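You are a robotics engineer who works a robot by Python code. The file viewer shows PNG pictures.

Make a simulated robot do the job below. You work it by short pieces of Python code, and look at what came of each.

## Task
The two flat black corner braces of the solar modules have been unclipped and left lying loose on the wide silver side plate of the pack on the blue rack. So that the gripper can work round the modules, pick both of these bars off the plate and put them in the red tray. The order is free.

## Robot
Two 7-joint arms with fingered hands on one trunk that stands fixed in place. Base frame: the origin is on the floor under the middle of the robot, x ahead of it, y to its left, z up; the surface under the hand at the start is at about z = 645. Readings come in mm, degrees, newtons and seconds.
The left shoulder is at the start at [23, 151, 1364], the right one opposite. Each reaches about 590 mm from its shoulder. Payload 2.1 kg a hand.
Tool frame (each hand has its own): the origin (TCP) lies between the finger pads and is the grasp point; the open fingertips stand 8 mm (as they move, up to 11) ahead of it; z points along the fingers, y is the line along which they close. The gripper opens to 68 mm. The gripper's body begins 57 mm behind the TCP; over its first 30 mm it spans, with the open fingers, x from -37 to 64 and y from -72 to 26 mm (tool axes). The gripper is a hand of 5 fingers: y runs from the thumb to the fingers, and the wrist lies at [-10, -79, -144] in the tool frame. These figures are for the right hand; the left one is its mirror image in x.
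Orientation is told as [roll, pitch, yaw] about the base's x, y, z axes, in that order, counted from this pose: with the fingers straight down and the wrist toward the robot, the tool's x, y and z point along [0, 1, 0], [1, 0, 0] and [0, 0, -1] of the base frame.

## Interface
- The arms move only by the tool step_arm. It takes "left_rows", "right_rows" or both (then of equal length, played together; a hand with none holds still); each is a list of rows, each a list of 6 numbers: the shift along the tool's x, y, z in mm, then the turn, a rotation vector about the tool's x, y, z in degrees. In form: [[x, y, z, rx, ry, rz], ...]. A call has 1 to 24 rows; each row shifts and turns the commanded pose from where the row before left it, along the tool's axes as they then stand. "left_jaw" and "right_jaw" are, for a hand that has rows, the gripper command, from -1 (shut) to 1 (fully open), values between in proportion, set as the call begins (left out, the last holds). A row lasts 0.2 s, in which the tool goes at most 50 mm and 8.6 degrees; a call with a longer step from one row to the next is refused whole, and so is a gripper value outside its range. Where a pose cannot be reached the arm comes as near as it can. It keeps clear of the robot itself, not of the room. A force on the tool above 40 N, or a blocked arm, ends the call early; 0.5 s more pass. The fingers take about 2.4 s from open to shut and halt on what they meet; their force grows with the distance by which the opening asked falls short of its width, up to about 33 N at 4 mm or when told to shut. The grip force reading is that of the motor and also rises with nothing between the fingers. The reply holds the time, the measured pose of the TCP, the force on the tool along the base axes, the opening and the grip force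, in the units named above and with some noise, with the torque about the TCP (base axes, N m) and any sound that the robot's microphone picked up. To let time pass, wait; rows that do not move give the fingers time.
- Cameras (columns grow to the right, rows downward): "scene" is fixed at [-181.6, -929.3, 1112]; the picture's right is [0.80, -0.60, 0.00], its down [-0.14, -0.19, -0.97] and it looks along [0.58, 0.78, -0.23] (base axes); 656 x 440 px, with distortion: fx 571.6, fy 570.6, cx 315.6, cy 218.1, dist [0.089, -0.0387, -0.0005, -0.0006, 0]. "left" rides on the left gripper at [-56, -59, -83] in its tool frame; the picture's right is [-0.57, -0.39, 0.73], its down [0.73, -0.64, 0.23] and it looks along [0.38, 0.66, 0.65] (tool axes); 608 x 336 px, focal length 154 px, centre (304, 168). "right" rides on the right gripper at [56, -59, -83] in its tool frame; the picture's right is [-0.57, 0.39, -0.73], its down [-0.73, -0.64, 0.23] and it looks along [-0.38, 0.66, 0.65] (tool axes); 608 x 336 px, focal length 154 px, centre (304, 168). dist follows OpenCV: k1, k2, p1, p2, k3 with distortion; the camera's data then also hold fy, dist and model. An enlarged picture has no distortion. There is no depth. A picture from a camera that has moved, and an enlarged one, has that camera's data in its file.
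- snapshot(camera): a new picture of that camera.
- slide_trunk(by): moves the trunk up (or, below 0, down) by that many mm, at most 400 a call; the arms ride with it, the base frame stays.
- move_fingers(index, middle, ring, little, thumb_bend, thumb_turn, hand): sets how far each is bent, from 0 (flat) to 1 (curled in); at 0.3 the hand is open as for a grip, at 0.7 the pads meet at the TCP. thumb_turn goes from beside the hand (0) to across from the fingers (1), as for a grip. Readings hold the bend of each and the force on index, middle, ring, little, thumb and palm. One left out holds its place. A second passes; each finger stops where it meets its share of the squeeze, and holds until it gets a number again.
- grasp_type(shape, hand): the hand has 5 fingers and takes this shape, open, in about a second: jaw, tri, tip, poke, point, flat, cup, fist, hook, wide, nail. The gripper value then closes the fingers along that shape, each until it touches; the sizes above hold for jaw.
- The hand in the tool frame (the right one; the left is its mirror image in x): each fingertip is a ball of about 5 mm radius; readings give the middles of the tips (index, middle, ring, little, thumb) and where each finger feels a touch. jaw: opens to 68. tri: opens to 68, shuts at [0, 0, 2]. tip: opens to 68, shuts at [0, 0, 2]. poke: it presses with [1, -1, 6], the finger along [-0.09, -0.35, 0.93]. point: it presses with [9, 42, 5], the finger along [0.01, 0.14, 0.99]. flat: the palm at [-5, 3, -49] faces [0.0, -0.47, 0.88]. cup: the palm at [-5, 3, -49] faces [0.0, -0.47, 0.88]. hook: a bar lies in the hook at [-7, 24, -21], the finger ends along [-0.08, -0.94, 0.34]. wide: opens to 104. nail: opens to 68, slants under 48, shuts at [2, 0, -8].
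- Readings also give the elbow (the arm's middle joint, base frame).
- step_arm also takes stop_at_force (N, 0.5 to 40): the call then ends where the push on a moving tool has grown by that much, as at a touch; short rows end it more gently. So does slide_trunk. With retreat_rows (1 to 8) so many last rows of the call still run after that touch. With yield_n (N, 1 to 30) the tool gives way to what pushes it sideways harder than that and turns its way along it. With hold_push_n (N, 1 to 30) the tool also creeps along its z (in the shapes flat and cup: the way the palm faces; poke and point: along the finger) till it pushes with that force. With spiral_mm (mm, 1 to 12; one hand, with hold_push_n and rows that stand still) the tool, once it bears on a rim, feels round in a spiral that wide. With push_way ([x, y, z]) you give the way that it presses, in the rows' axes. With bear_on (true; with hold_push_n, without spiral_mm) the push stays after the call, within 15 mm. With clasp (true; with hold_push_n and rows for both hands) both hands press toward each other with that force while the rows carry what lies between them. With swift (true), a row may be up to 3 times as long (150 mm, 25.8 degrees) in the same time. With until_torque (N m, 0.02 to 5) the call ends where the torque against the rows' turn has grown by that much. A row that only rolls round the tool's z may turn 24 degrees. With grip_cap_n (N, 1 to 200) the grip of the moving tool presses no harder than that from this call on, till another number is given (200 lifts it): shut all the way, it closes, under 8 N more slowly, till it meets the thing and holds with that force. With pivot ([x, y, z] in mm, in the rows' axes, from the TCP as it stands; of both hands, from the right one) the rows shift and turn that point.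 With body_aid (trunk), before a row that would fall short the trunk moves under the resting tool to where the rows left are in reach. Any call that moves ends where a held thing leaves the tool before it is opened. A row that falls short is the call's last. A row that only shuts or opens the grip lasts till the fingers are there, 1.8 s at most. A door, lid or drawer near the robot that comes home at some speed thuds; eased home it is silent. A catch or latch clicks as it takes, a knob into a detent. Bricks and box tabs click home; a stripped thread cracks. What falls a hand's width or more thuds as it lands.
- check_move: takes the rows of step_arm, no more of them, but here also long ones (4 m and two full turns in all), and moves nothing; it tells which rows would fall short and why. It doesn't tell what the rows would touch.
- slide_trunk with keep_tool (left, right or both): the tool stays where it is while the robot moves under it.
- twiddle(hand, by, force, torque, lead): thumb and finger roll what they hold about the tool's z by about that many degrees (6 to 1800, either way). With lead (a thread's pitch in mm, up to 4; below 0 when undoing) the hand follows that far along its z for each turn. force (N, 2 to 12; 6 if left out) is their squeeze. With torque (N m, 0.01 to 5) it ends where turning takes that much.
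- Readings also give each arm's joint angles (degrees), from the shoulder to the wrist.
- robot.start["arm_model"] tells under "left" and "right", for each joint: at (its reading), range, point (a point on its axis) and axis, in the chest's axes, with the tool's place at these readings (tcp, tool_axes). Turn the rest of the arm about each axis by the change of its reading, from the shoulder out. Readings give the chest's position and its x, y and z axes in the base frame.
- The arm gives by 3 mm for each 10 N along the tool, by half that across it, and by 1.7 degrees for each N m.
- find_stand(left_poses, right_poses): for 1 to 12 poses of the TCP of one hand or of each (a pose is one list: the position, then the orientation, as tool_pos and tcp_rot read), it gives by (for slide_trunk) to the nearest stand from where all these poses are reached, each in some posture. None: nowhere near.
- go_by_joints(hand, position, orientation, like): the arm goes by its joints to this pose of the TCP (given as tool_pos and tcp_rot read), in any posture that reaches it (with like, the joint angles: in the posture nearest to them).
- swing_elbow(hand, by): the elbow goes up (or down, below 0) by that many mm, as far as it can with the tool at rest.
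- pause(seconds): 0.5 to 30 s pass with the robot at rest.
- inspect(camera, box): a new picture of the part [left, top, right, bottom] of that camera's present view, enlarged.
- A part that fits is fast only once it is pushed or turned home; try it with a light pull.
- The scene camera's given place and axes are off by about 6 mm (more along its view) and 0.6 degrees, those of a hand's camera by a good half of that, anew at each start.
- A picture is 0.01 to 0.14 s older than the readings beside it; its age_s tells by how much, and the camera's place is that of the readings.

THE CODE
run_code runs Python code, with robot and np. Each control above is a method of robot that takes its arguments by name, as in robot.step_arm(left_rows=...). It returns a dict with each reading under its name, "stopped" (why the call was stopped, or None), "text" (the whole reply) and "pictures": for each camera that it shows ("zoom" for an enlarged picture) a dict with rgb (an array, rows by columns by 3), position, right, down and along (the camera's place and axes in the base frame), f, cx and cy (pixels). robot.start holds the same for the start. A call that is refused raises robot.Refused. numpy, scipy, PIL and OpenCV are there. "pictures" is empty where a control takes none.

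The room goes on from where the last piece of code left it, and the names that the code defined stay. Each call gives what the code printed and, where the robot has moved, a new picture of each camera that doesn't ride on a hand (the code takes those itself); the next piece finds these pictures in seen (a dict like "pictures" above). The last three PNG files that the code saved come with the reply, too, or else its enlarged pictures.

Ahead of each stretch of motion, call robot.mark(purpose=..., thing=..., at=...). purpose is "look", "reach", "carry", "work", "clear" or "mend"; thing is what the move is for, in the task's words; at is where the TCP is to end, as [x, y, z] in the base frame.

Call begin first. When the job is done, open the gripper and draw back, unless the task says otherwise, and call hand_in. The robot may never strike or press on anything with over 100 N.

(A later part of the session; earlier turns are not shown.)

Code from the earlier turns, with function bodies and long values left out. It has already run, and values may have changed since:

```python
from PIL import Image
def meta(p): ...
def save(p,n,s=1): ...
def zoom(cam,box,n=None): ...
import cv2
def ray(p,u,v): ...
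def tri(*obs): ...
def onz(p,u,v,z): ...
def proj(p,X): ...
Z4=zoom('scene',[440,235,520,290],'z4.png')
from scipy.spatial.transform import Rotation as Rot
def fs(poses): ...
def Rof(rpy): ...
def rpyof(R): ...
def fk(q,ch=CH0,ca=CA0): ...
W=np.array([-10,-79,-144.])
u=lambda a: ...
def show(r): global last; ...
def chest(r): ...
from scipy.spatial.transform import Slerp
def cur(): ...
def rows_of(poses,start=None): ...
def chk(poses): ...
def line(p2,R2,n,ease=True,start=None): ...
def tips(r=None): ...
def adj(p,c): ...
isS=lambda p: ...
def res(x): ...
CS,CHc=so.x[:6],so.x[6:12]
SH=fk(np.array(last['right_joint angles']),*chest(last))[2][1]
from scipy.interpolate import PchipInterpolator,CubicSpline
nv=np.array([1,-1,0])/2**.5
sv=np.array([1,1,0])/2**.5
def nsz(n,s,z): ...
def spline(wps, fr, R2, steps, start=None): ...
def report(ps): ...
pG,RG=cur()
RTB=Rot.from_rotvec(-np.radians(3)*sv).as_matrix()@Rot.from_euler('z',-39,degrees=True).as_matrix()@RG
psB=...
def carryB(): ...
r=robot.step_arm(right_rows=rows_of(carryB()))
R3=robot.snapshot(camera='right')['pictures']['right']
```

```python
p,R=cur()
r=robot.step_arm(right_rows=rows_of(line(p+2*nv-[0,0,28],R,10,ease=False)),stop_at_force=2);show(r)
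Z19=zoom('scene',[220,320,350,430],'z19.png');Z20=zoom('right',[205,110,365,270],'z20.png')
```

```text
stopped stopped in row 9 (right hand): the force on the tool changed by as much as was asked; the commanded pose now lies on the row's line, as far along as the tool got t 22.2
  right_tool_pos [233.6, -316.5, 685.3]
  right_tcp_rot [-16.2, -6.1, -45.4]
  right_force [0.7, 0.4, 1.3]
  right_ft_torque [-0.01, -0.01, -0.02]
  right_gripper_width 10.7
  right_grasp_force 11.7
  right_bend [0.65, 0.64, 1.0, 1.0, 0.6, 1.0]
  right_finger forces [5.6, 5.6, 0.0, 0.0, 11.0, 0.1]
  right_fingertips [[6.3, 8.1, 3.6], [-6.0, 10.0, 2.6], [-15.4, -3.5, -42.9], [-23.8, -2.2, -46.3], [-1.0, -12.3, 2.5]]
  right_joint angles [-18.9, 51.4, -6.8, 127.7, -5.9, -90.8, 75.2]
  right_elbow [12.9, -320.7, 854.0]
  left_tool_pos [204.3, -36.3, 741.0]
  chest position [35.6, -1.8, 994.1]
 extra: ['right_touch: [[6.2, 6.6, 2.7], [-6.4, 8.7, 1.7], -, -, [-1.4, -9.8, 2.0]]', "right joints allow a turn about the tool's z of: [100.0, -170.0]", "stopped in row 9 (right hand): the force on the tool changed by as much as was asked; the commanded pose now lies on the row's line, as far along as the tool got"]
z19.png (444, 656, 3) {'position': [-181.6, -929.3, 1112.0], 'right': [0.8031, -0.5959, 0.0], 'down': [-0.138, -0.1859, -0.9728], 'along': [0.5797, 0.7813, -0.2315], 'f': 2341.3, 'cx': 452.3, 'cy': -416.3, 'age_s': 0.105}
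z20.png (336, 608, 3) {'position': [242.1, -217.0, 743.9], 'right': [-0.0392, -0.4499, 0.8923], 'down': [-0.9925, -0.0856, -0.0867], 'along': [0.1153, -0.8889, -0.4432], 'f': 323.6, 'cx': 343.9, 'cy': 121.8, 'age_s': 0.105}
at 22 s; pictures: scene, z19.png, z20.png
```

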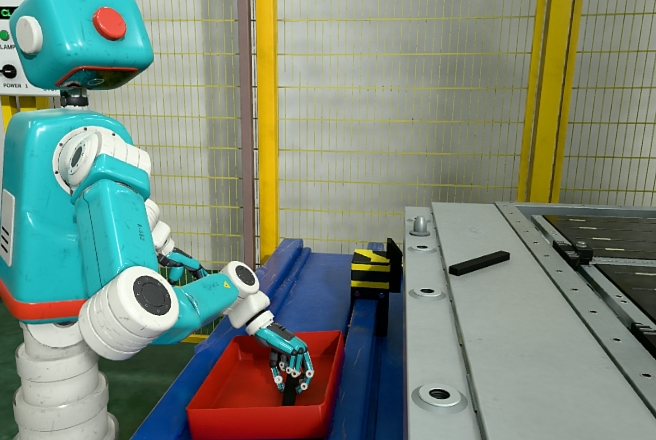

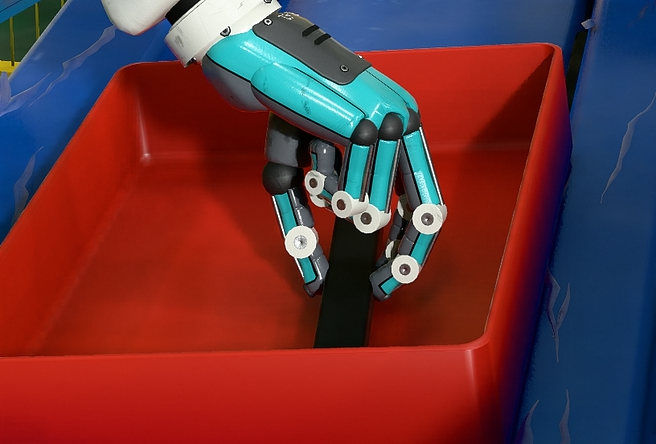

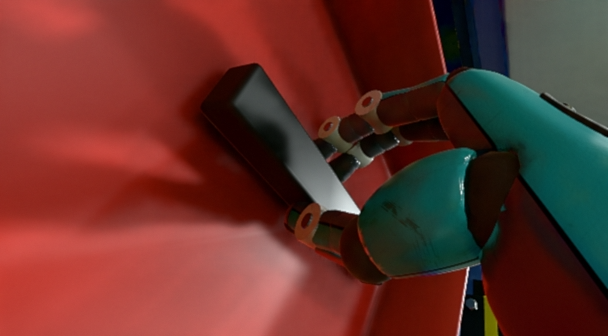

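```python
RA=Rof([19,-3.5,-84.5]);gA=np.array([488,-424,853.]);print(np.linalg.norm(gA+RA@W-SH),gA@nv,gA@sv)
hA=gA+[-2,1,29]
def toA(): return spline([nsz(391,-58,714),nsz(416,-56,778),nsz(468,-46,842),nsz(535,-16,884),nsz(602,22,892),hA],[0,.05,.3,.62,.9,1],RA,[3,3,3,3,3,3])
ps=toA();report(ps+[(gA,RA)])
ok='fall short' not in robot.check_move(right_rows=rows_of(ps+[(gA,RA)]))['text']
if ok:
    robot.mark(purpose='clear',thing='first black corner brace',at=[float(x) for x in cur()[0].round()])
    r=robot.step_arm(right_rows=[[0]*6],right_jaw=-0.05);show(r)
    if r['right_gripper_width']>24:
        robot.mark(purpose='reach',thing='second black corner brace',at=[488,-424,856])
        r=robot.step_arm(right_rows=rows_of(toA()));show(r)
        Z21=zoom('scene',[435,205,535,290],'z21.png');Z22=zoom('right',[190,100,370,280],'z22.png');Z19=zoom('scene',[170,300,370,440],'z19.png')
```

```text
416.2485999469222 644.8813844421312 45.25483399593901
[389.2 -58.5 691.4] [-16.2  -6.1 -45.4] wd 229 cam [324.3  18.8 748.9] 6.1 0.0
[389.9 -58.3 701.5] [-16.2  -6.1 -45.4] wd 223 cam [325.   19.1 759. ] 10.1 0.0
[391. -58. 714.] [-16.2  -6.1 -45.4] wd 215 cam [326.1  19.4 771.4] 12.5 0.0
[395.5 -57.6 731.7] [-16.   -6.2 -45.7] wd 207 cam [330.9  19.8 789.4] 18.3 0.3
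[404.8 -57.  754.9] [-15.3  -6.3 -46.4] wd 201 cam [340.8  20.5 813.2] 24.9 0.9
[416. -56. 778.] [-14.5  -6.5 -47.3] wd 200 cam [352.9  21.6 837.2] 25.7 1.3
[430.2 -54.2 800.3] [-12.5  -7.  -49.5] wd 205 cam [369.2  23.5 861.6] 26.5 2.8
[448.5 -51.  822.6] [ -9.2  -7.5 -53.2] wd 217 cam [390.9  26.5 887.3] 29.0 4.7
[468. -46. 842.] [ -5.6  -7.9 -57.2] wd 233 cam [414.   30.9 910.4] 27.9 5.0
[488.9 -38.1 859.4] [ -1.9  -8.  -61.3] wd 253 cam [438.5  37.8 931.6] 28.4 5.1
[512.  -27.5 874.9] [  2.1  -7.8 -65.7] wd 277 cam [465.2  46.7 951.1] 29.7 5.6
[535. -16. 884.] [  5.9  -7.3 -69.9] wd 301 cam [491.6  56.1 964.1] 27.3 5.3
[558.5  -3.2 888.1] [  9.7  -6.6 -74.1] wd 326 cam [518.2  66.4 971.9] 27.1 5.3
[582.1  10.5 890.9] [ 13.2  -5.6 -78. ] wd 350 cam [544.5  77.3 978.3] 27.4 5.1
[602.  22. 892.] [ 15.7  -4.8 -80.8] wd 371 cam [566.2  86.6 981.7] 23.1 3.6
[618.   30.9 890.8] [ 17.2  -4.2 -82.5] wd 388 cam [583.3  94.  982.1] 18.4 2.3
[631.9  38.6 887.4] [ 18.5  -3.7 -83.9] wd 403 cam [598.  100.4 979.8] 16.2 1.8
[642.8  44.5 882. ] [ 19.   -3.5 -84.5] wd 414 cam [609.3 105.8 974.9] 13.5 0.8
[644.9  45.3 853. ] [ 19.   -3.5 -84.5] wd 416 cam [611.4 106.5 945.9] 29.1 0.0
every row is in reach
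right fingertips at the last pose, as now bent (base frame): [[495.0, -432.0, 855.0], [484.0, -435.0, 852.0], [458.0, -422.0, 890.0], [449.0, -422.0, 891.0], [485.0, -412.0, 852.0]]
stopped None t 23.6
  right_tool_pos [233.7, -316.5, 685.4]
  right_tcp_rot [-16.2, -6.1, -45.4]
  right_force [0.4, -0.3, 0.4]
  right_ft_torque [-0.04, 0.02, -0.01]
  right_gripper_width 32.2
  right_grasp_force 0.1
  right_bend [0.5, 0.51, 0.96, 0.97, 0.5, 1.0]
  right_finger forces [0.2, 0.0, 0.1, 0.0, 0.0, 0.0]
  right_fingertips [[5.3, 20.7, 3.0], [-6.1, 20.5, 3.1], [-16.0, -5.4, -37.9], [-23.7, -5.9, -40.7], [0.1, -21.4, 2.2]]
  right_joint angles [-18.9, 51.4, -6.8, 127.7, -5.8, -90.9, 75.2]
  right_elbow [12.9, -320.7, 854.0]
  left_tool_pos [204.3, -36.3, 741.0]
  chest position [35.6, -1.7, 994.1]
 extra: ['left_mean force: [-0.05, 0.0, -0.15]', 'right_mean force: [-0.1, 0.35, 0.21]', "right joints allow a turn about the tool's z of: [100.0, -170.0]"]
stopped None t 28.3
  right_tool_pos [486.0, -425.1, 884.5]
  right_tcp_rot [19.2, -3.2, -84.6]
  right_force [0.0, -0.5, 0.5]
  right_ft_torque [0.01, -0.02, 0.03]
  right_gripper_width 32.1
  right_grasp_force 0.1
  right_bend [0.51, 0.51, 0.96, 0.96, 0.51, 1.0]
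  right_finger forces [0.0, 0.0, 0.1, 0.0, 0.0, 0.1]
  right_fingertips [[5.3, 20.7, 3.0], [-6.1, 20.5, 3.1], [-16.0, -5.4, -37.9], [-23.7, -5.9, -40.7], [0.1, -21.4, 2.2]]
  right_joint angles [82.0, 37.9, -26.0, 41.2, 6.4, -79.1, 73.4]
  right_elbow [229.3, -276.1, 963.0]
  left_tool_pos [204.3, -36.4, 740.9]
  chest position [36.2, -1.3, 994.1]
 extra: ["right joints allow a turn about the tool's z of: [10.0, -90.0]"]
z21.png (444, 656, 3) {'position': [-181.6, -929.3, 1112.0], 'right': [0.8031, -0.5959, 0.0], 'down': [-0.138, -0.1859, -0.9728], 'along': [0.5797, 0.7813, -0.2315], 'f': 2992.4, 'cx': -551.0, 'cy': 68.2, 'age_s': 0.132}
z22.png (336, 608, 3) {'position': [504.8, -359.1, 976.5], 'right': [-0.7384, -0.4293, 0.52], 'down': [-0.6702, 0.5535, -0.4945], 'along': [-0.0755, -0.7136, -0.6964], 'f': 287.6, 'cx': 348.8, 'cy': 126.9, 'age_s': 0.132}
z19.png (444, 656, 3) {'position': [-181.6, -929.3, 1112.0], 'right': [0.8031, -0.5959, 0.0], 'down': [-0.138, -0.1859, -0.9728], 'along': [0.5797, 0.7813, -0.2315], 'f': 1837.1, 'cx': 472.8, 'cy': -261.9, 'age_s': 0.132}
at 28 s; pictures: scene, z21.png, z22.png, z19.png
```

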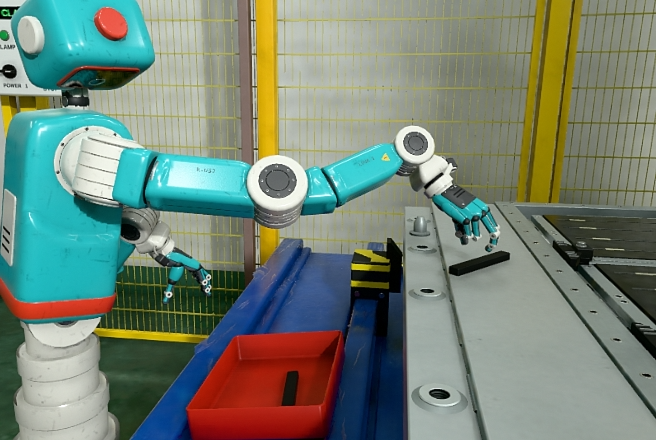

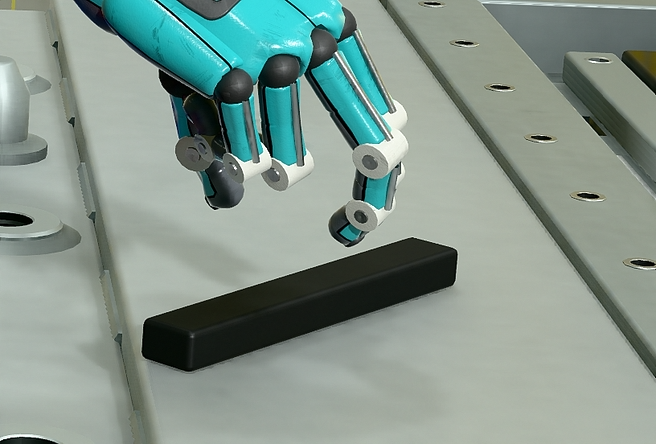

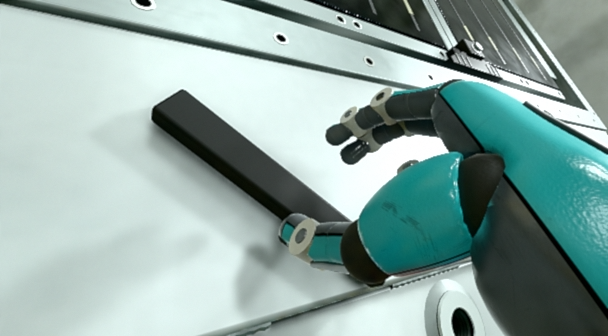

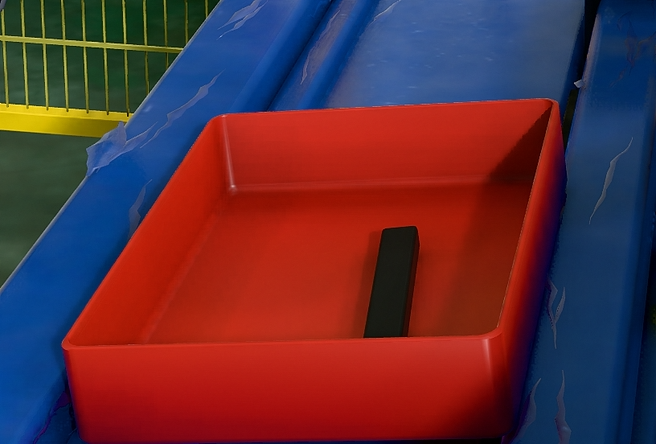

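```python
Za=adj(Z22,CHc)
for zt in (856,857.5,859):
    print(zt,[onz(Za,*q,zt) for q in [(184,89),(155,106),(352,220)]],[onz(Za,*q,zt-10.5) for q in [(151,120),(280,219)]])
print(tri((Za,184,89),(adj(Z4,CS),569,143)),tri((Za,155,106),(adj(Z4,CS),497,123)))
print(tips(),[proj(adj(Z21,CS),t) for t in tips()])
```

```text
856 [array([ 558. , -431.3,  856. ]), array([ 557.6, -416.7,  856. ]), array([ 459.1, -437.2,  856. ])] [array([ 557.9, -415.5,  845.5]), array([ 486.5, -419.1,  845.5])]
857.5 [array([ 557.2, -430.5,  857.5]), array([ 556.9, -416. ,  857.5]), array([ 459.7, -436.3,  857.5])] [array([ 557.2, -414.9,  847. ]), array([ 486.6, -418.4,  847. ])]
859 [array([ 556.5, -429.6,  859. ]), array([ 556.2, -415.3,  859. ]), array([ 460.2, -435.3,  859. ])] [array([ 556.6, -414.3,  848.5]), array([ 486.8, -417.7,  848.5])]
(array([ 556.9, -430. ,  858.1]), [0.1, 0.1]) (array([ 555.9, -415. ,  858.8]), [0.5, 0.5])
[[ 493.9 -445.2  884.6]
 [ 483.2 -446.2  880.7]
 [ 457.9 -420.6  914.7]
 [ 449.7 -420.9  914.8]
 [ 484.8 -403.9  881.3]] [array([374.2, 208.6]), array([351.8, 229.6]), array([222.9, 103.7]), array([203.7, 108.1]), array([231.2, 192.7])]
at 28 s; pictures: none, as the robot has not moved
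```

```python
gA=np.array([488,-425.6,852.]);RA=Rof([19,-3.5,-85])
ps=line(gA+[0,0,15],RA,4,ease=False);ps+=line(gA,RA,6,ease=False,start=ps[-1])
t=robot.check_move(right_rows=rows_of(ps))['text'];print(t)
if 'fall short' not in t:
    robot.mark(purpose='reach',thing='second black corner brace',at=[488,-426,856])
    r=robot.step_arm(right_rows=rows_of(ps),stop_at_force=3);show(r);print(tips())
    Z21=zoom('scene',[435,215,535,290],'z21.png');Z22=zoom('right',[190,100,370,280],'z22.png')
```

```text
every row is in reach
right fingertips at the last pose, as now bent (base frame): [[496.0, -444.0, 852.0], [485.0, -445.0, 848.0], [460.0, -419.0, 881.0], [451.0, -419.0, 882.0], [486.0, -403.0, 848.0]]
stopped stopped in row 10 (right hand): the force on the tool changed by as much as was asked; the commanded pose now lies on the row's line, as far along as the tool got t 30.9
  right_tool_pos [487.4, -423.9, 855.3]
  right_tcp_rot [19.0, -3.5, -85.0]
  right_force [0.4, 0.2, 0.9]
  right_ft_torque [0.03, -0.01, 0.0]
  right_gripper_width 32.1
  right_grasp_force 0.0
  right_bend [0.51, 0.51, 0.96, 0.96, 0.5, 1.0]
  right_finger forces [0.0, 0.0, 0.1, 0.0, 0.9, 0.0]
  right_fingertips [[5.3, 20.7, 3.0], [-6.1, 20.5, 3.1], [-16.0, -5.4, -37.9], [-23.7, -5.9, -40.7], [0.1, -21.4, 2.2]]
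  right_joint angles [78.5, 37.0, -25.9, 39.1, 5.5, -74.9, 76.0]
  right_elbow [233.6, -272.0, 953.2]
  left_tool_pos [204.4, -36.3, 740.9]
  chest position [36.1, -1.0, 994.1]
 extra: ['right_touch: [-, -, -, -, [-3.9, -23.0, 6.9]]', "right joints allow a turn about the tool's z of: [10.0, -80.0]", "stopped in row 10 (right hand): the force on the tool changed by as much as was asked; the commanded pose now lies on the row's line, as far along as the tool got"]
[[ 495.2 -444.   855.5]
 [ 484.5 -445.   851.6]
 [ 459.4 -419.1  885.5]
 [ 451.2 -419.3  885.6]
 [ 486.4 -402.7  851.9]]
z21.png (444, 656, 3) {'position': [-181.6, -929.3, 1112.0], 'right': [0.8031, -0.5959, 0.0], 'down': [-0.138, -0.1859, -0.9728], 'along': [0.5797, 0.7813, -0.2315], 'f': 3389.9, 'cx': -667.8, 'cy': 18.4, 'age_s': 0.106}
z22.png (336, 608, 3) {'position': [506.4, -358.4, 946.8], 'right': [-0.7397, -0.4214, 0.5247], 'down': [-0.6678, 0.5558, -0.4952], 'along': [-0.083, -0.7167, -0.6925], 'f': 287.6, 'cx': 348.8, 'cy': 126.9, 'age_s': 0.106}
at 31 s; pictures: scene, z21.png, z22.png
```

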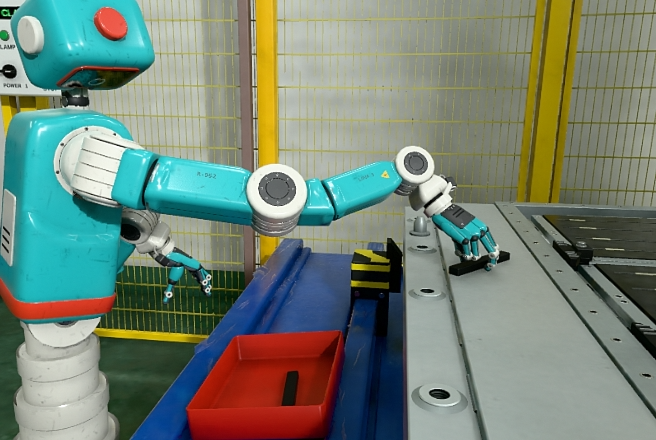

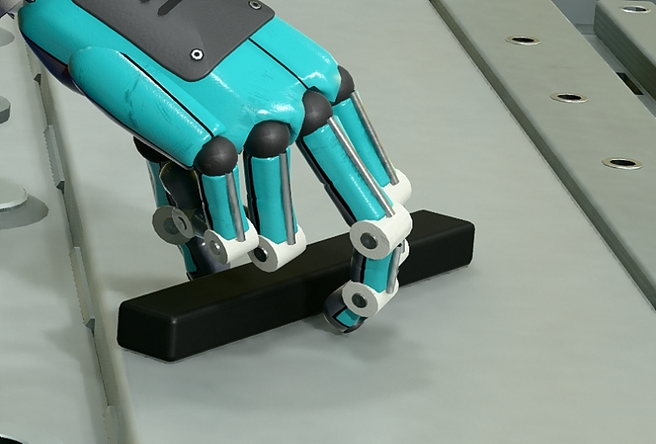

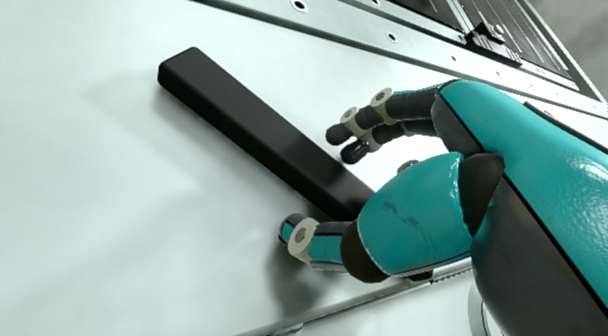

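```python
r=robot.step_arm(right_rows=[[0]*6]*7,right_jaw=-1,grip_cap_n=14);show(r);print(tips())
ff=r['right_finger forces'];pG,RG=cur()
if ff[4]>6 and min(ff[:2])>1.5 and r['right_gripper_width']>8:
    robot.mark(purpose='carry',thing='second black corner brace to the red tray',at=[float(x) for x in nsz(340,-68,680).round()])
    r=robot.step_arm(right_rows=rows_of(line(pG+[-4,2,24],RG,3)));show(r)
Z21=zoom('scene',[435,215,535,290],'z21.png');Z22=zoom('right',[190,100,370,280],'z22.png')
```

```text
stopped None t 33.4
  right_tool_pos [487.4, -424.0, 855.3]
  right_tcp_rot [19.0, -3.5, -85.0]
  right_force [-0.1, 0.9, 1.5]
  right_ft_torque [0.03, 0.02, -0.01]
  right_gripper_width 9.5
  right_grasp_force 9.9
  right_bend [0.64, 0.65, 1.0, 1.0, 0.61, 1.0]
  right_finger forces [5.5, 5.6, 0.0, 0.0, 10.4, 0.0]
  right_fingertips [[5.7, 8.6, 2.9], [-5.0, 9.6, 2.8], [-15.8, -4.9, -42.0], [-23.2, -4.0, -45.8], [0.5, -12.3, 1.8]]
  right_joint angles [78.4, 37.0, -25.9, 39.2, 5.4, -74.9, 76.1]
  right_elbow [233.6, -272.0, 953.2]
  left_tool_pos [204.3, -36.3, 740.9]
  chest position [36.1, -1.1, 994.2]
 extra: ['left_mean force: [0.01, -0.06, 0.02]', 'right_mean force: [-0.03, -0.18, 0.68]', 'right_touch: [[5.5, 7.2, 3.0], [-4.8, 5.9, 3.0], -, -, [0.2, -9.3, 1.8]]', "right joints allow a turn about the tool's z of: [10.0, -80.0]"]
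[[ 494.5 -432.1  854.9]
 [ 484.5 -434.1  851.6]
 [ 458.3 -419.5  889.5]
 [ 450.2 -421.1  890.7]
 [ 487.4 -411.8  853. ]]
stopped None t 34.5
  right_tool_pos [483.7, -420.2, 878.2]
  right_tcp_rot [19.0, -3.5, -85.0]
  right_force [-0.2, 0.0, -0.7]
  right_ft_torque [0.01, 0.01, 0.01]
  right_gripper_width 10.2
  right_grasp_force 10.0
  right_bend [0.68, 0.65, 1.0, 1.0, 0.61, 1.0]
  right_finger forces [3.9, 5.2, 0.0, 0.0, 9.1, 0.0]
  right_fingertips [[5.9, 7.0, 2.2], [-7.3, 9.5, 3.4], [-17.5, -3.0, -42.9], [-23.2, -4.0, -45.8], [0.7, -12.1, 2.2]]
  right_joint angles [79.4, 38.5, -25.2, 44.8, 5.9, -80.7, 74.5]
  right_elbow [229.0, -276.8, 956.9]
  left_tool_pos [204.4, -36.3, 740.9]
  chest position [36.3, -1.2, 994.1]
 extra: ['right_touch: [[4.1, 7.7, 6.7], [-5.8, 7.4, 2.3], -, -, [0.3, -9.4, 1.4]]', "right joints allow a turn about the tool's z of: [10.0, -90.0]"]
z21.png (444, 656, 3) {'position': [-181.6, -929.3, 1112.0], 'right': [0.8031, -0.5959, 0.0], 'down': [-0.138, -0.1859, -0.9728], 'along': [0.5797, 0.7813, -0.2315], 'f': 3389.9, 'cx': -667.8, 'cy': 18.4, 'age_s': 0.116}
z22.png (336, 608, 3) {'position': [502.2, -356.2, 971.7], 'right': [-0.7385, -0.421, 0.5267], 'down': [-0.669, 0.5551, -0.4943], 'along': [-0.0842, -0.7174, -0.6916], 'f': 287.6, 'cx': 348.8, 'cy': 126.9, 'age_s': 0.116}
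at 34 s; pictures: scene, z21.png, z22.png
```

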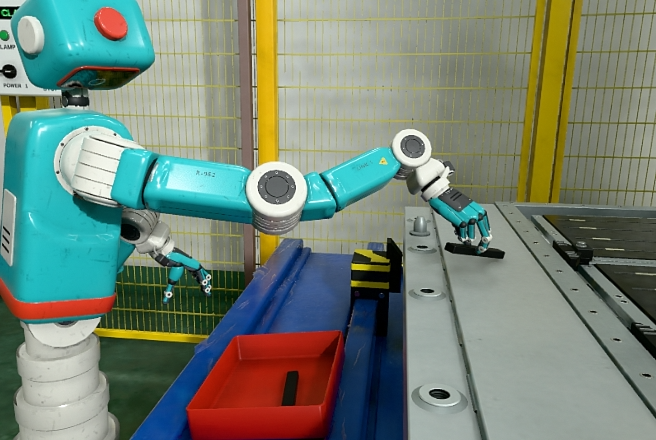

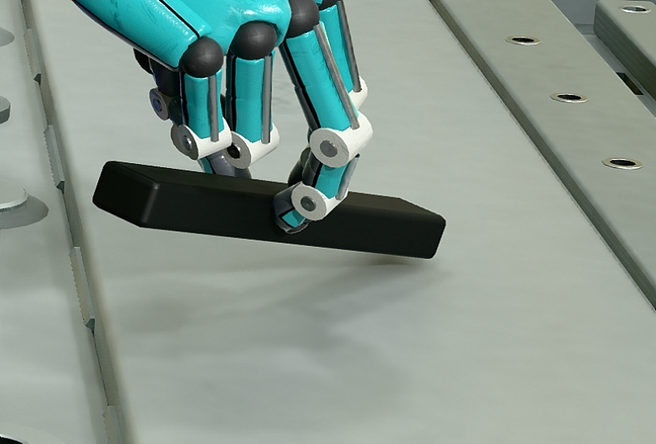

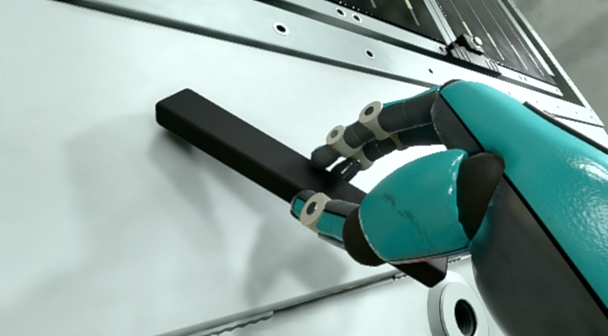

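```python
import time
time.sleep(1.5)
r=robot.inspect(camera='scene',box=[440,225,510,270]);Z23=r['pictures']['zoom'];print(r['text'])
Z24=zoom('right',[195,135,365,260]);Z25=zoom('right',[265,160,335,225])
for n,p in (('z23',Z23),('z24',Z24),('z25',Z25)):
    a=(255*(np.asarray(p['rgb'])/255.)**0.55).astype('uint8');a=cv2.resize(a,None,fx=2,fy=2,interpolation=cv2.INTER_CUBIC)
    Image.fromarray(a).save(n+'.png')
```

```text
9.53 times; it has an f, cx and cy of its own
None (336, 608, 3) {'position': [502.2, -356.2, 971.7], 'right': [-0.7385, -0.421, 0.5267], 'down': [-0.669, 0.5551, -0.4943], 'along': [-0.0842, -0.7174, -0.6916], 'f': 414.2, 'cx': 368.5, 'cy': 88.7, 'age_s': 0.116}
None (336, 608, 3) {'position': [502.2, -356.2, 971.7], 'right': [-0.7385, -0.421, 0.5267], 'down': [-0.669, 0.5551, -0.4943], 'along': [-0.0842, -0.7174, -0.6916], 'f': 796.5, 'cx': 324.7, 'cy': 41.4, 'age_s': 0.116}
at 34 s; pictures: z23.png, z24.png, z25.png
```

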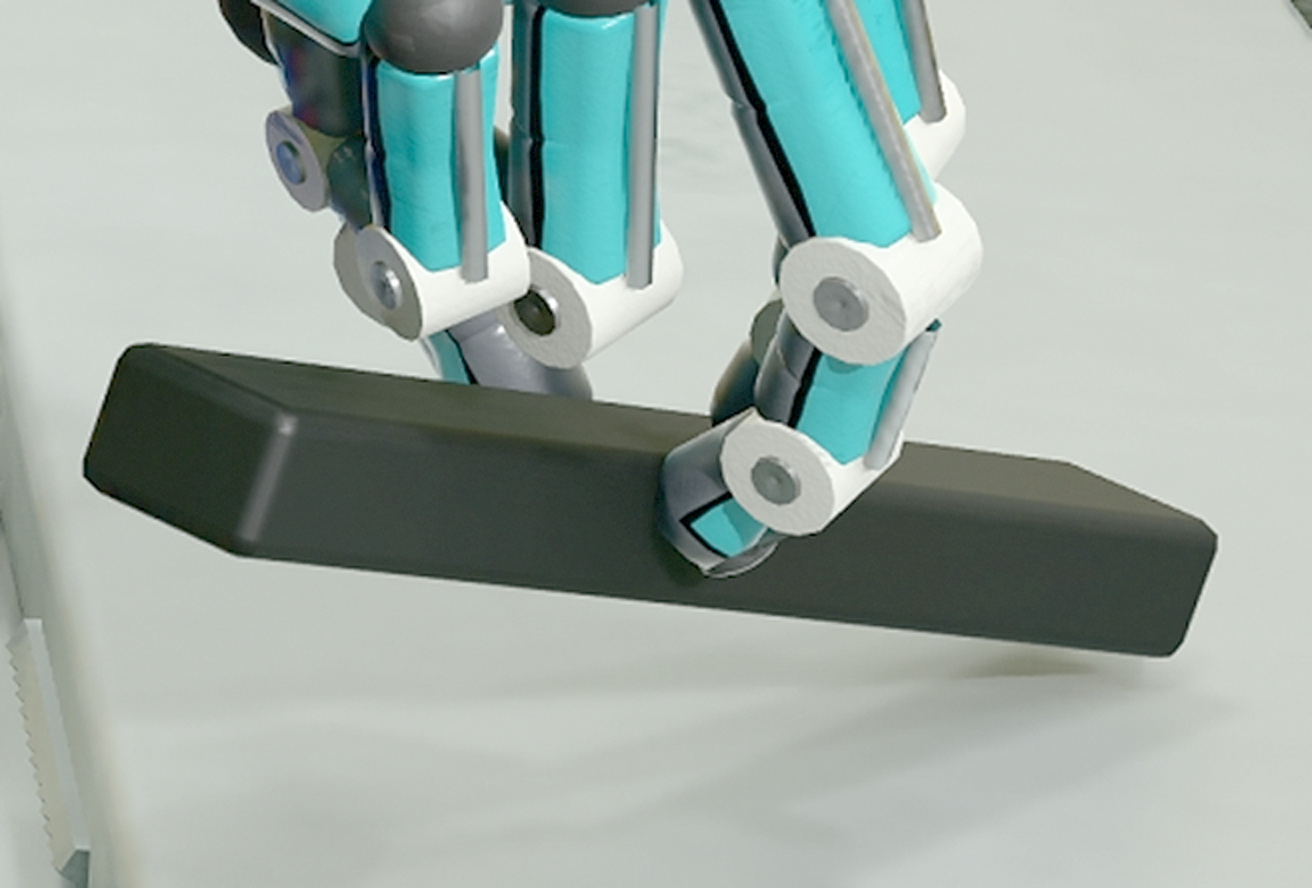

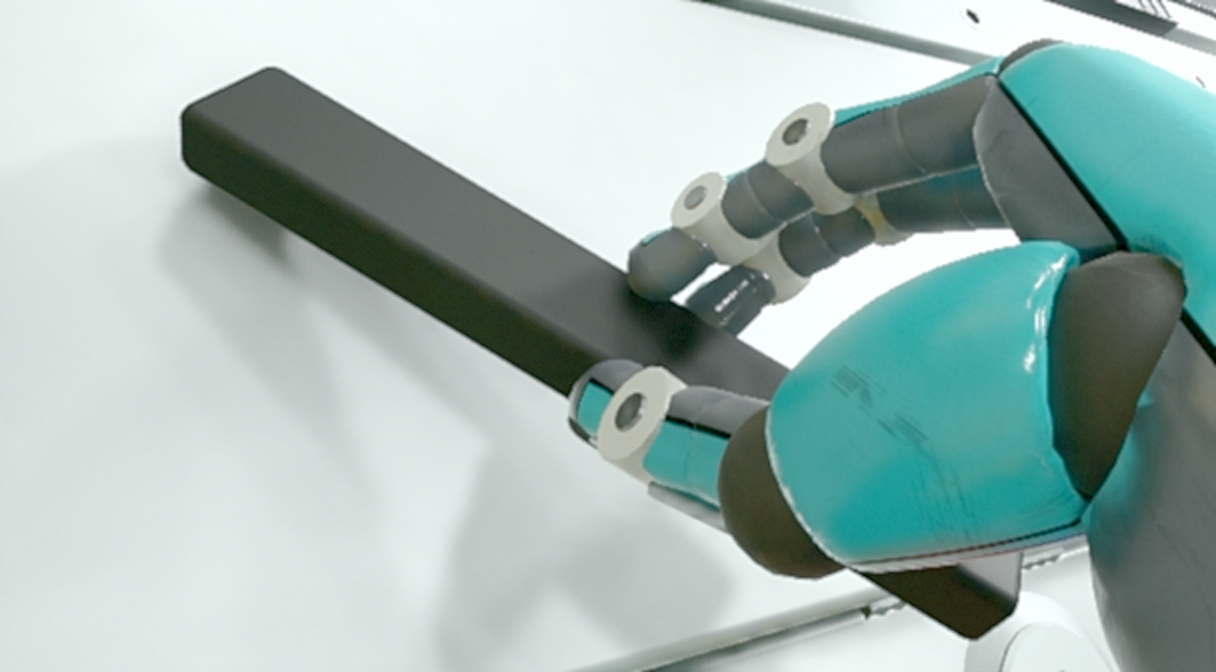

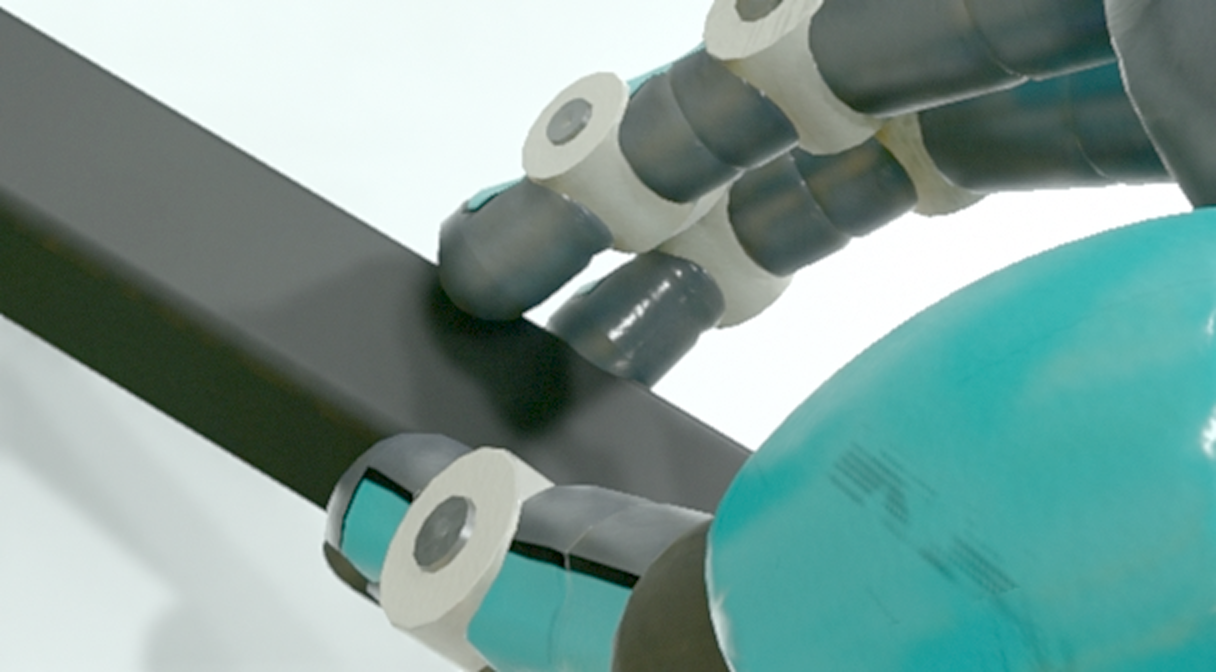

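```python
a,b=adj(Z23,CS),adj(Z24,CHc)
C={'far top -y':((1219,530),(272,64)),'far top +y':((1068,460),(183,108)),'near top +y':((132,343),(1018,600)),'near bot +y':((80,475),(975,642))}
Q={}
for k,(s_,h_) in C.items():
    Q[k],e=tri((a,s_[0]/2,s_[1]/2),(b,h_[0]/2,h_[1]/2));print(k,Q[k],e)
d=Q['far top +y']-Q['near top +y'];print(np.linalg.norm(d),np.degrees(np.arctan2(d[1],d[0])),np.degrees(np.arcsin(d[2]/np.linalg.norm(d))))
print('far bottom',Q['far top +y']+Q['near bot +y']-Q['near top +y'],Q['far top -y']+Q['near bot +y']-Q['near top +y'])
ex=d/np.linalg.norm(d);ey=Q['far top -y']-Q['far top +y'];ey-=ex*(ey@ex);ey/=np.linalg.norm(ey);ez=np.cross(ex,ey)
print(np.round([ex,ey,ez],3).tolist())
print((tips()-Q['near top +y'])@np.array([ex,ey,ez]).T)
```

```text
far top -y [ 549.9 -426.   859.5] [0.4, 0.4]
far top +y [ 549.8 -411.2  861.7] [0.1, 0.1]
near top +y [ 429.5 -416.5  893.2] [0.7, 0.7]
near bot +y [ 426.3 -414.6  883.2] [0.5, 0.5]
124.5113481371213 2.5055921084285537 -14.650387852634756
far bottom [ 546.7 -409.3  851.7] [ 546.8 -424.1  849.5]
[[0.967, 0.042, -0.253], [0.005, -0.989, -0.147], [-0.256, 0.141, -0.956]]
[[ 62.3  12.5  -3. ]
 [ 52.1  17.    4.5]
 [ 17.6  -1.5 -25. ]
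 [ 11.2  -2.1 -24. ]
 [ 57.5  -5.4   4. ]]
at 34 s; pictures: none, as the robot has not moved
```

```python
p1,R1_=cur();exT=R1_.T@ex;eyT=R1_.T@ey;ezT=R1_.T@ez
r=robot.step_arm(right_rows=rows_of(line(p1+[-8,-1,10],Rof([26,-3.5,-83]),3))+[[0]*6]*2);show(r)
Z23=zoom('scene',[435,215,510,270]);Z24=zoom('right',[195,135,365,260])
def bright(p,n):
    a=(255*(np.asarray(p['rgb'])/255.)**0.55).astype('uint8');Image.fromarray(cv2.resize(a,None,fx=2,fy=2,interpolation=cv2.INTER_CUBIC)).save(n)
bright(Z23,'z23.png');bright(Z24,'z24.png')
```

```text
stopped None t 36.7
  right_tool_pos [475.2, -421.7, 889.8]
  right_tcp_rot [26.1, -3.6, -83.0]
  right_force [-0.7, -0.5, -0.3]
  right_ft_torque [-0.02, -0.01, -0.05]
  right_gripper_width 6.1
  right_grasp_force 14.2
  right_bend [0.71, 0.61, 1.0, 1.0, 0.64, 1.0]
  right_finger forces [2.2, 12.8, 0.1, 0.1, 13.4, 0.1]
  right_fingertips [[5.3, 2.2, 1.4], [-7.7, 10.8, 4.5], [-17.5, -3.0, -42.9], [-23.2, -4.0, -45.8], [2.1, -7.9, 1.3]]
  right_joint angles [70.0, 44.4, -19.6, 60.9, 11.0, -81.8, 76.9]
  right_elbow [206.0, -296.6, 934.0]
  left_tool_pos [204.3, -36.3, 740.9]
  chest position [36.1, -1.4, 994.1]
 extra: ['left_mean force: [-0.16, -0.17, -0.08]', 'right_mean force: [0.12, -0.28, -0.18]', 'right_touch: [[4.0, 2.6, 6.3], [-6.2, 8.6, 2.5], -, -, [2.0, -6.2, 1.4]]', "right joints allow a turn about the tool's z of: [20.0, -100.0]"]
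None (444, 656, 3) {'position': [-181.6, -929.3, 1112.0], 'right': [0.8031, -0.5959, 0.0], 'down': [-0.138, -0.1859, -0.9728], 'along': [0.5797, 0.7813, -0.2315], 'f': 4616.1, 'cx': -930.4, 'cy': 25.1, 'age_s': 0.13}
None (336, 608, 3) {'position': [481.1, -358.0, 984.5], 'right': [-0.7772, -0.4605, 0.4289], 'down': [-0.6284, 0.5329, -0.5668], 'along': [0.0324, -0.7099, -0.7034], 'f': 414.2, 'cx': 368.5, 'cy': 88.7, 'age_s': 0.13}
at 37 s; pictures: scene, z23.png, z24.png
```

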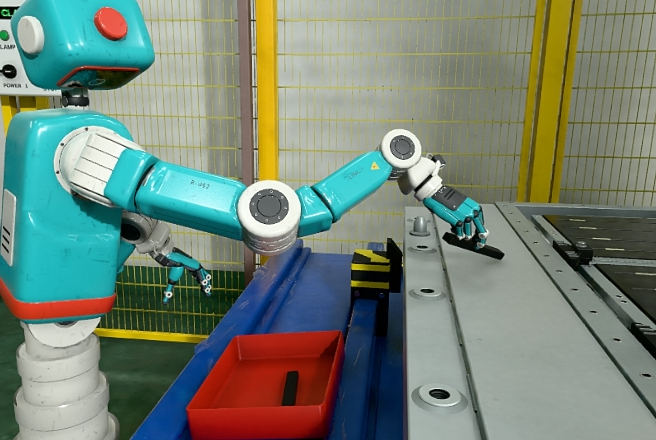

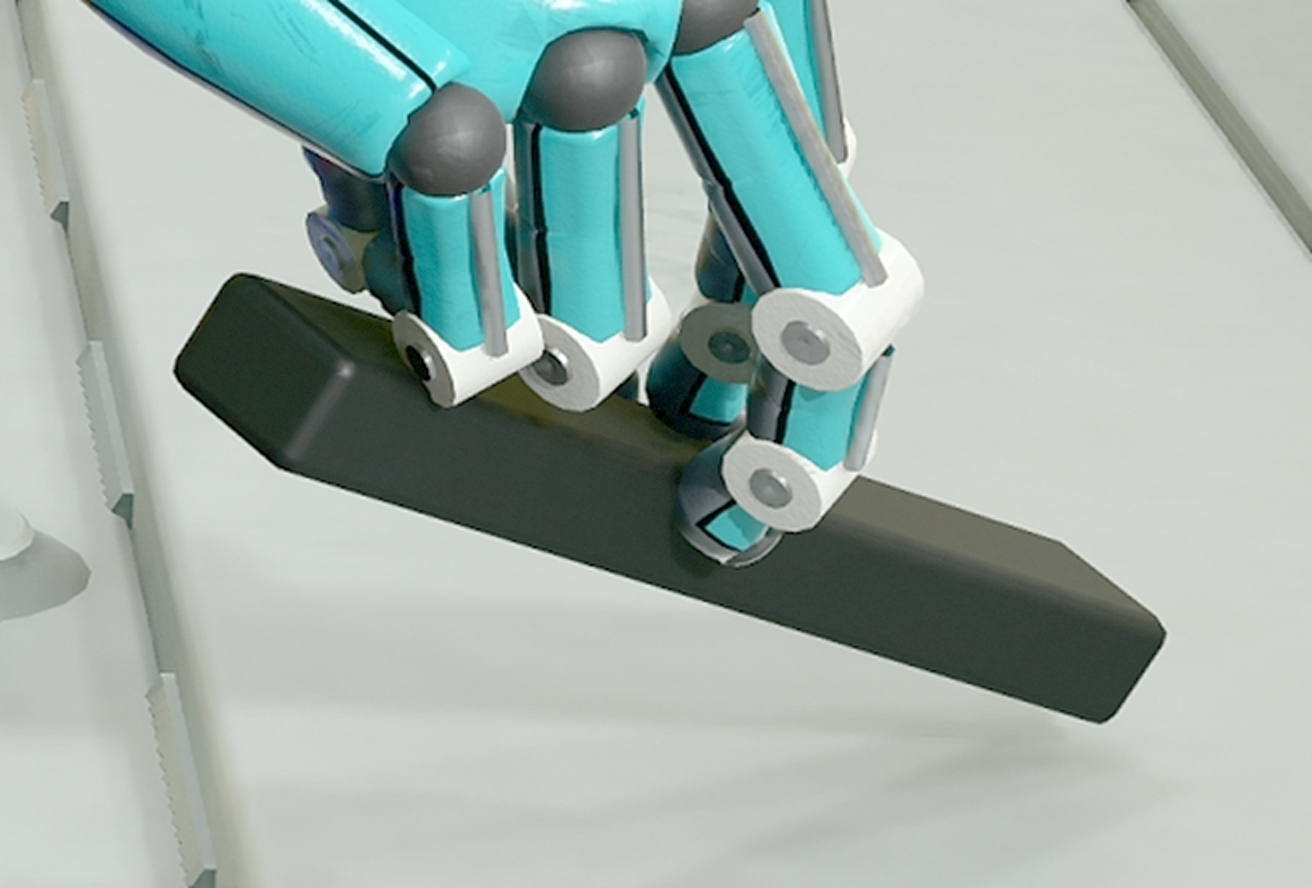

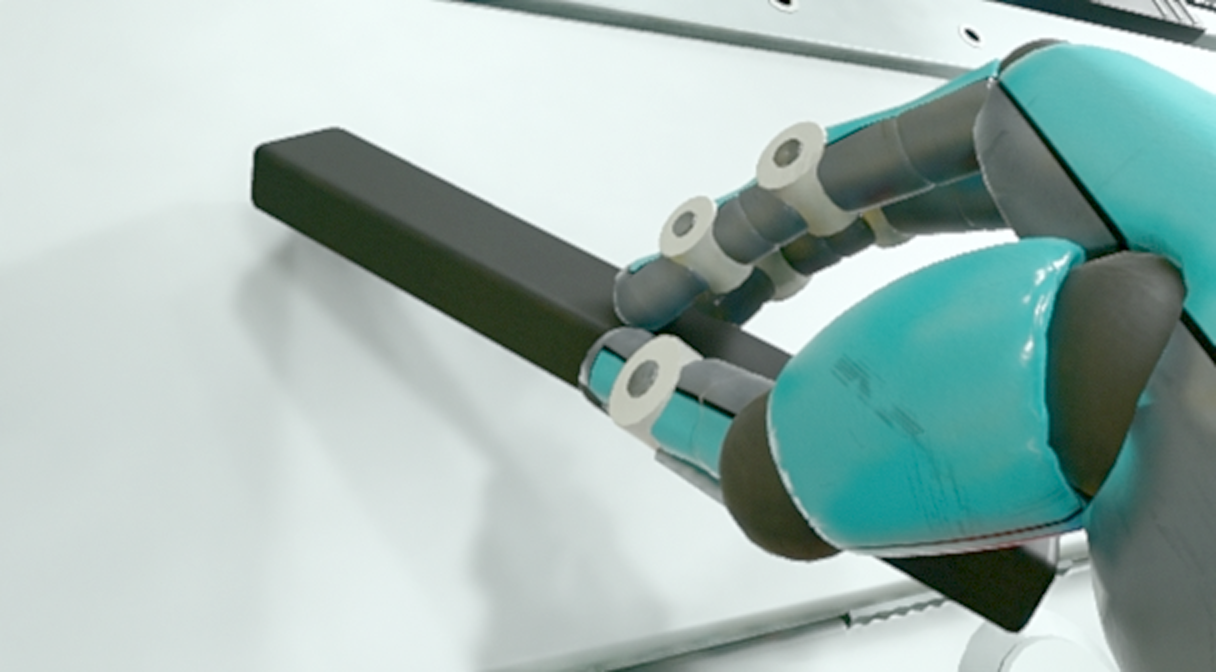

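```python
def barpose(C,a,b):
    Q={}
    for k,(s_,h_) in C.items():
        Q[k],e=tri((a,s_[0]/2,s_[1]/2),(b,h_[0]/2,h_[1]/2));print(k,Q[k],e)
    d=Q['far top +y']-Q['near top +y'];print(np.linalg.norm(d),np.degrees(np.arctan2(d[1],d[0])),np.degrees(np.arcsin(d[2]/np.linalg.norm(d))))
    print('far bottom',Q['far top +y']+Q['near bot +y']-Q['near top +y'],Q['far top -y']+Q['near bot +y']-Q['near top +y'])
    ex=d/np.linalg.norm(d);ey=Q['far top -y']-Q['far top +y'];ey-=ex*(ey@ex);ey/=np.linalg.norm(ey);ez=np.cross(ex,ey)
    print(np.round([ex,ey,ez],3).tolist())
    print((tips()-Q['near top +y'])@np.array([ex,ey,ez]).T)
    return Q,np.array([ex,ey,ez]).T
Q,E=barpose({'far top -y':((1169,628),(336,124)),'far top +y':((1060,539),(256,146)),'near top +y':((236,269),(1057,572)),'near bot +y':((170,372),(1019,636))},adj(Z23,CS),adj(Z24,CHc))
p,R=cur();print('touch',(p+np.array([[4.0,2.6,6.3],[-6.2,8.6,2.5],[2.0,-6.2,1.4]])@R.T-Q['near top +y'])@E)
print('axis in tool',np.round(R.T@E,2).T.tolist())
Z25=zoom('right',[265,160,335,225]);bright(Z25,'z25.png')
L1=robot.snapshot(camera='left')['pictures']['left'];save(L1,'l1.png',2)
```

```text
far top -y [ 540.4 -433.   860.3] [1.1, 1.1]
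far top +y [ 542.1 -418.9  865.1] [0.7, 0.7]
near top +y [ 425.3 -417.6  909.4] [0.9, 0.9]
near bot +y [ 421.6 -414.1  900. ] [1.1, 1.1]
124.99803881375708 -0.6339361603458595 -20.782740768806434
far bottom [ 538.5 -415.4  855.6] [ 536.8 -429.6  850.9]
[[0.935, -0.01, -0.355], [-0.128, -0.942, -0.309], [-0.331, 0.334, -0.882]]
[[ 58.5   3.9  -4. ]
 [ 52.9  17.2   2.6]
 [ 10.1  -2.  -15.8]
 [  4.1  -1.4 -13.6]
 [ 55.2  -4.    2.3]]
touch [[61.2  5.8 -0.2]
 [52.2 14.2  1.3]
 [55.4 -2.4  1.7]]
axis in tool [[0.67, 0.1, 0.73], [-0.38, 0.9, 0.22], [-0.64, -0.43, 0.64]]
None (336, 608, 3) {'position': [481.1, -358.0, 984.5], 'right': [-0.7772, -0.4605, 0.4289], 'down': [-0.6284, 0.5329, -0.5668], 'along': [0.0324, -0.7099, -0.7034], 'f': 796.5, 'cx': 324.7, 'cy': 41.4, 'age_s': 0.13}
at 37 s; pictures: z25.png, l1.png
```

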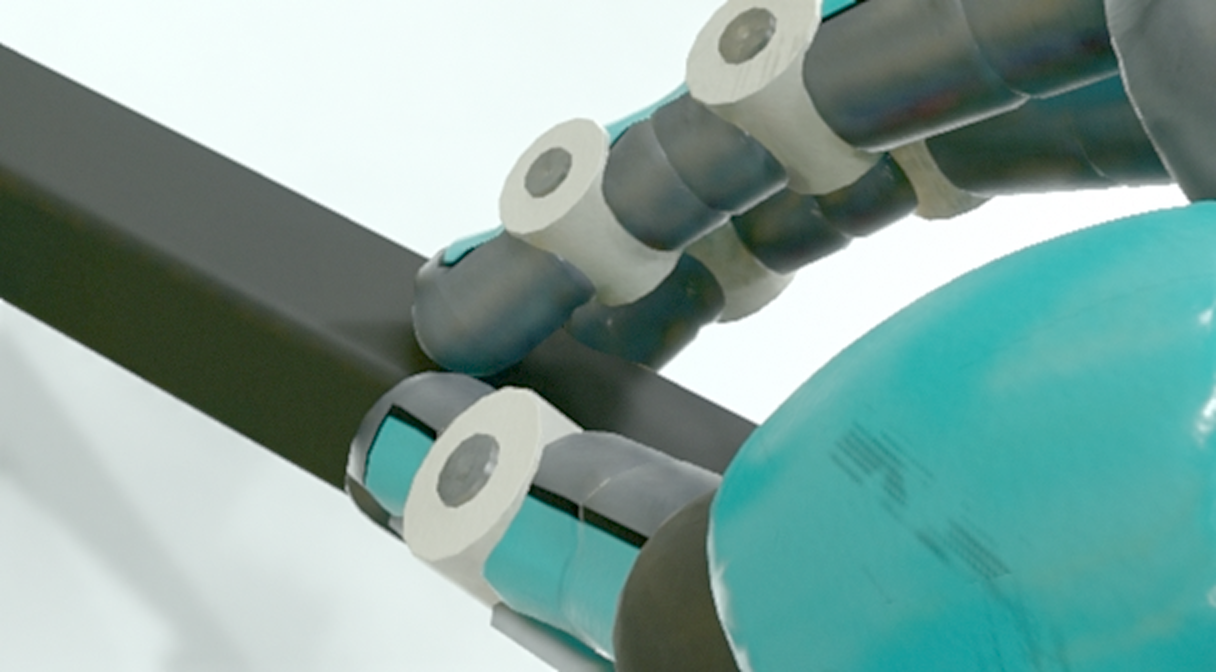

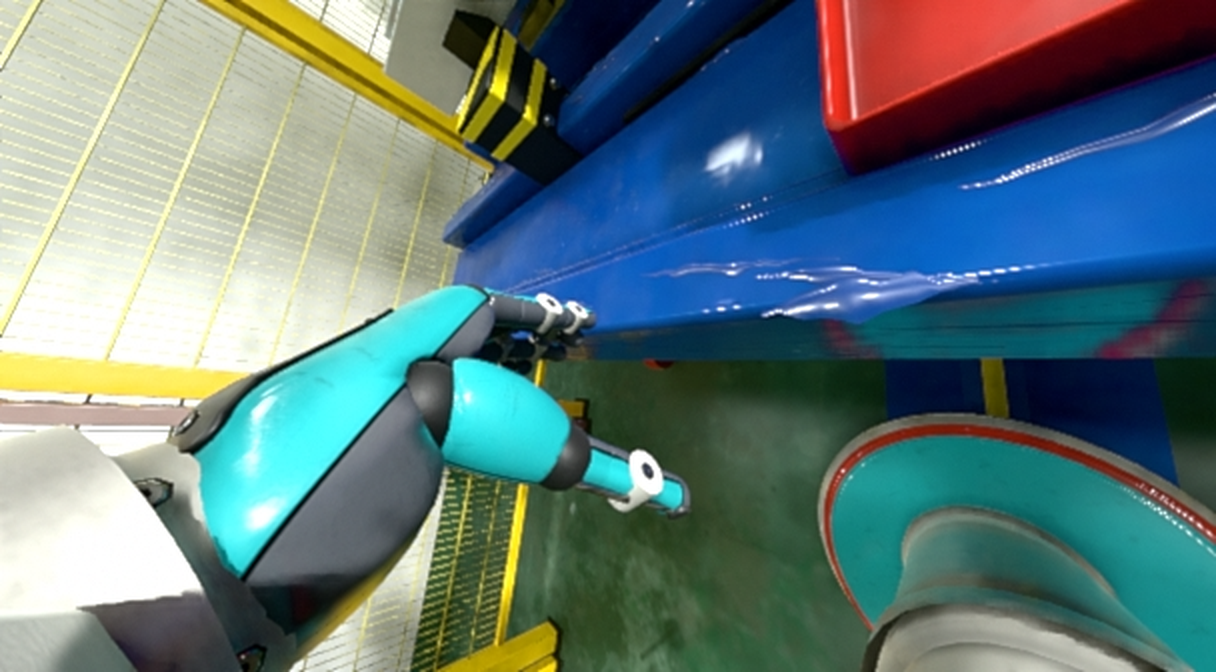

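```python
robot.mark(purpose='mend',thing='second black corner brace',at=[float(x) for x in cur()[0].round()])
Z24o=Z24
r=robot.move_fingers(index=0.55,hand='right');show(r)
Z23=zoom('scene',[435,215,510,270]);Z24=zoom('right',[195,135,365,260]);Z25=zoom('right',[265,160,335,225])
bright(Z23,'z23.png');bright(Z24,'z24.png');bright(Z25,'z25.png')
```

```text
stopped None t 37.7
  right_tool_pos [475.3, -421.8, 889.6]
  right_tcp_rot [26.1, -3.6, -83.0]
  right_force [0.0, 0.5, 0.2]
  right_ft_torque [0.02, 0.02, 0.01]
  right_gripper_width 10.4
  right_grasp_force 12.8
  right_bend [0.57, 0.6, 1.0, 1.0, 0.63, 1.0]
  right_finger forces [0.1, 12.9, 0.0, 0.1, 12.8, 0.0]
  right_fingertips [[8.1, 16.1, 2.1], [-4.8, 11.7, 4.0], [-17.5, -3.0, -42.9], [-23.2, -4.0, -45.8], [0.0, -7.9, 1.1]]
  right_joint angles [70.0, 44.4, -19.6, 60.8, 11.0, -81.7, 76.8]
  right_elbow [208.2, -295.5, 933.0]
  left_tool_pos [204.4, -36.3, 740.9]
  chest position [36.2, -1.3, 994.1]
 extra: ['left_mean force: [-0.27, 0.04, 0.04]', 'right_mean force: [0.08, 0.06, -0.04]', 'right_touch: [-, [-4.8, 11.6, 3.0], -, -, [-0.8, -5.7, 2.0]]']
None (444, 656, 3) {'position': [-181.6, -929.3, 1112.0], 'right': [0.8031, -0.5959, 0.0], 'down': [-0.138, -0.1859, -0.9728], 'along': [0.5797, 0.7813, -0.2315], 'f': 4616.1, 'cx': -930.4, 'cy': 25.1, 'age_s': 0.129}
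None (336, 608, 3) {'position': [481.2, -358.1, 984.2], 'right': [-0.7772, -0.4604, 0.4292], 'down': [-0.6285, 0.5328, -0.5667], 'along': [0.0323, -0.7101, -0.7033], 'f': 414.2, 'cx': 368.5, 'cy': 88.7, 'age_s': 0.129}
None (336, 608, 3) {'position': [481.2, -358.1, 984.2], 'right': [-0.7772, -0.4604, 0.4292], 'down': [-0.6285, 0.5328, -0.5667], 'along': [0.0323, -0.7101, -0.7033], 'f': 796.5, 'cx': 324.7, 'cy': 41.4, 'age_s': 0.129}
at 38 s; pictures: scene, z23.png, z24.png, z25.png
```

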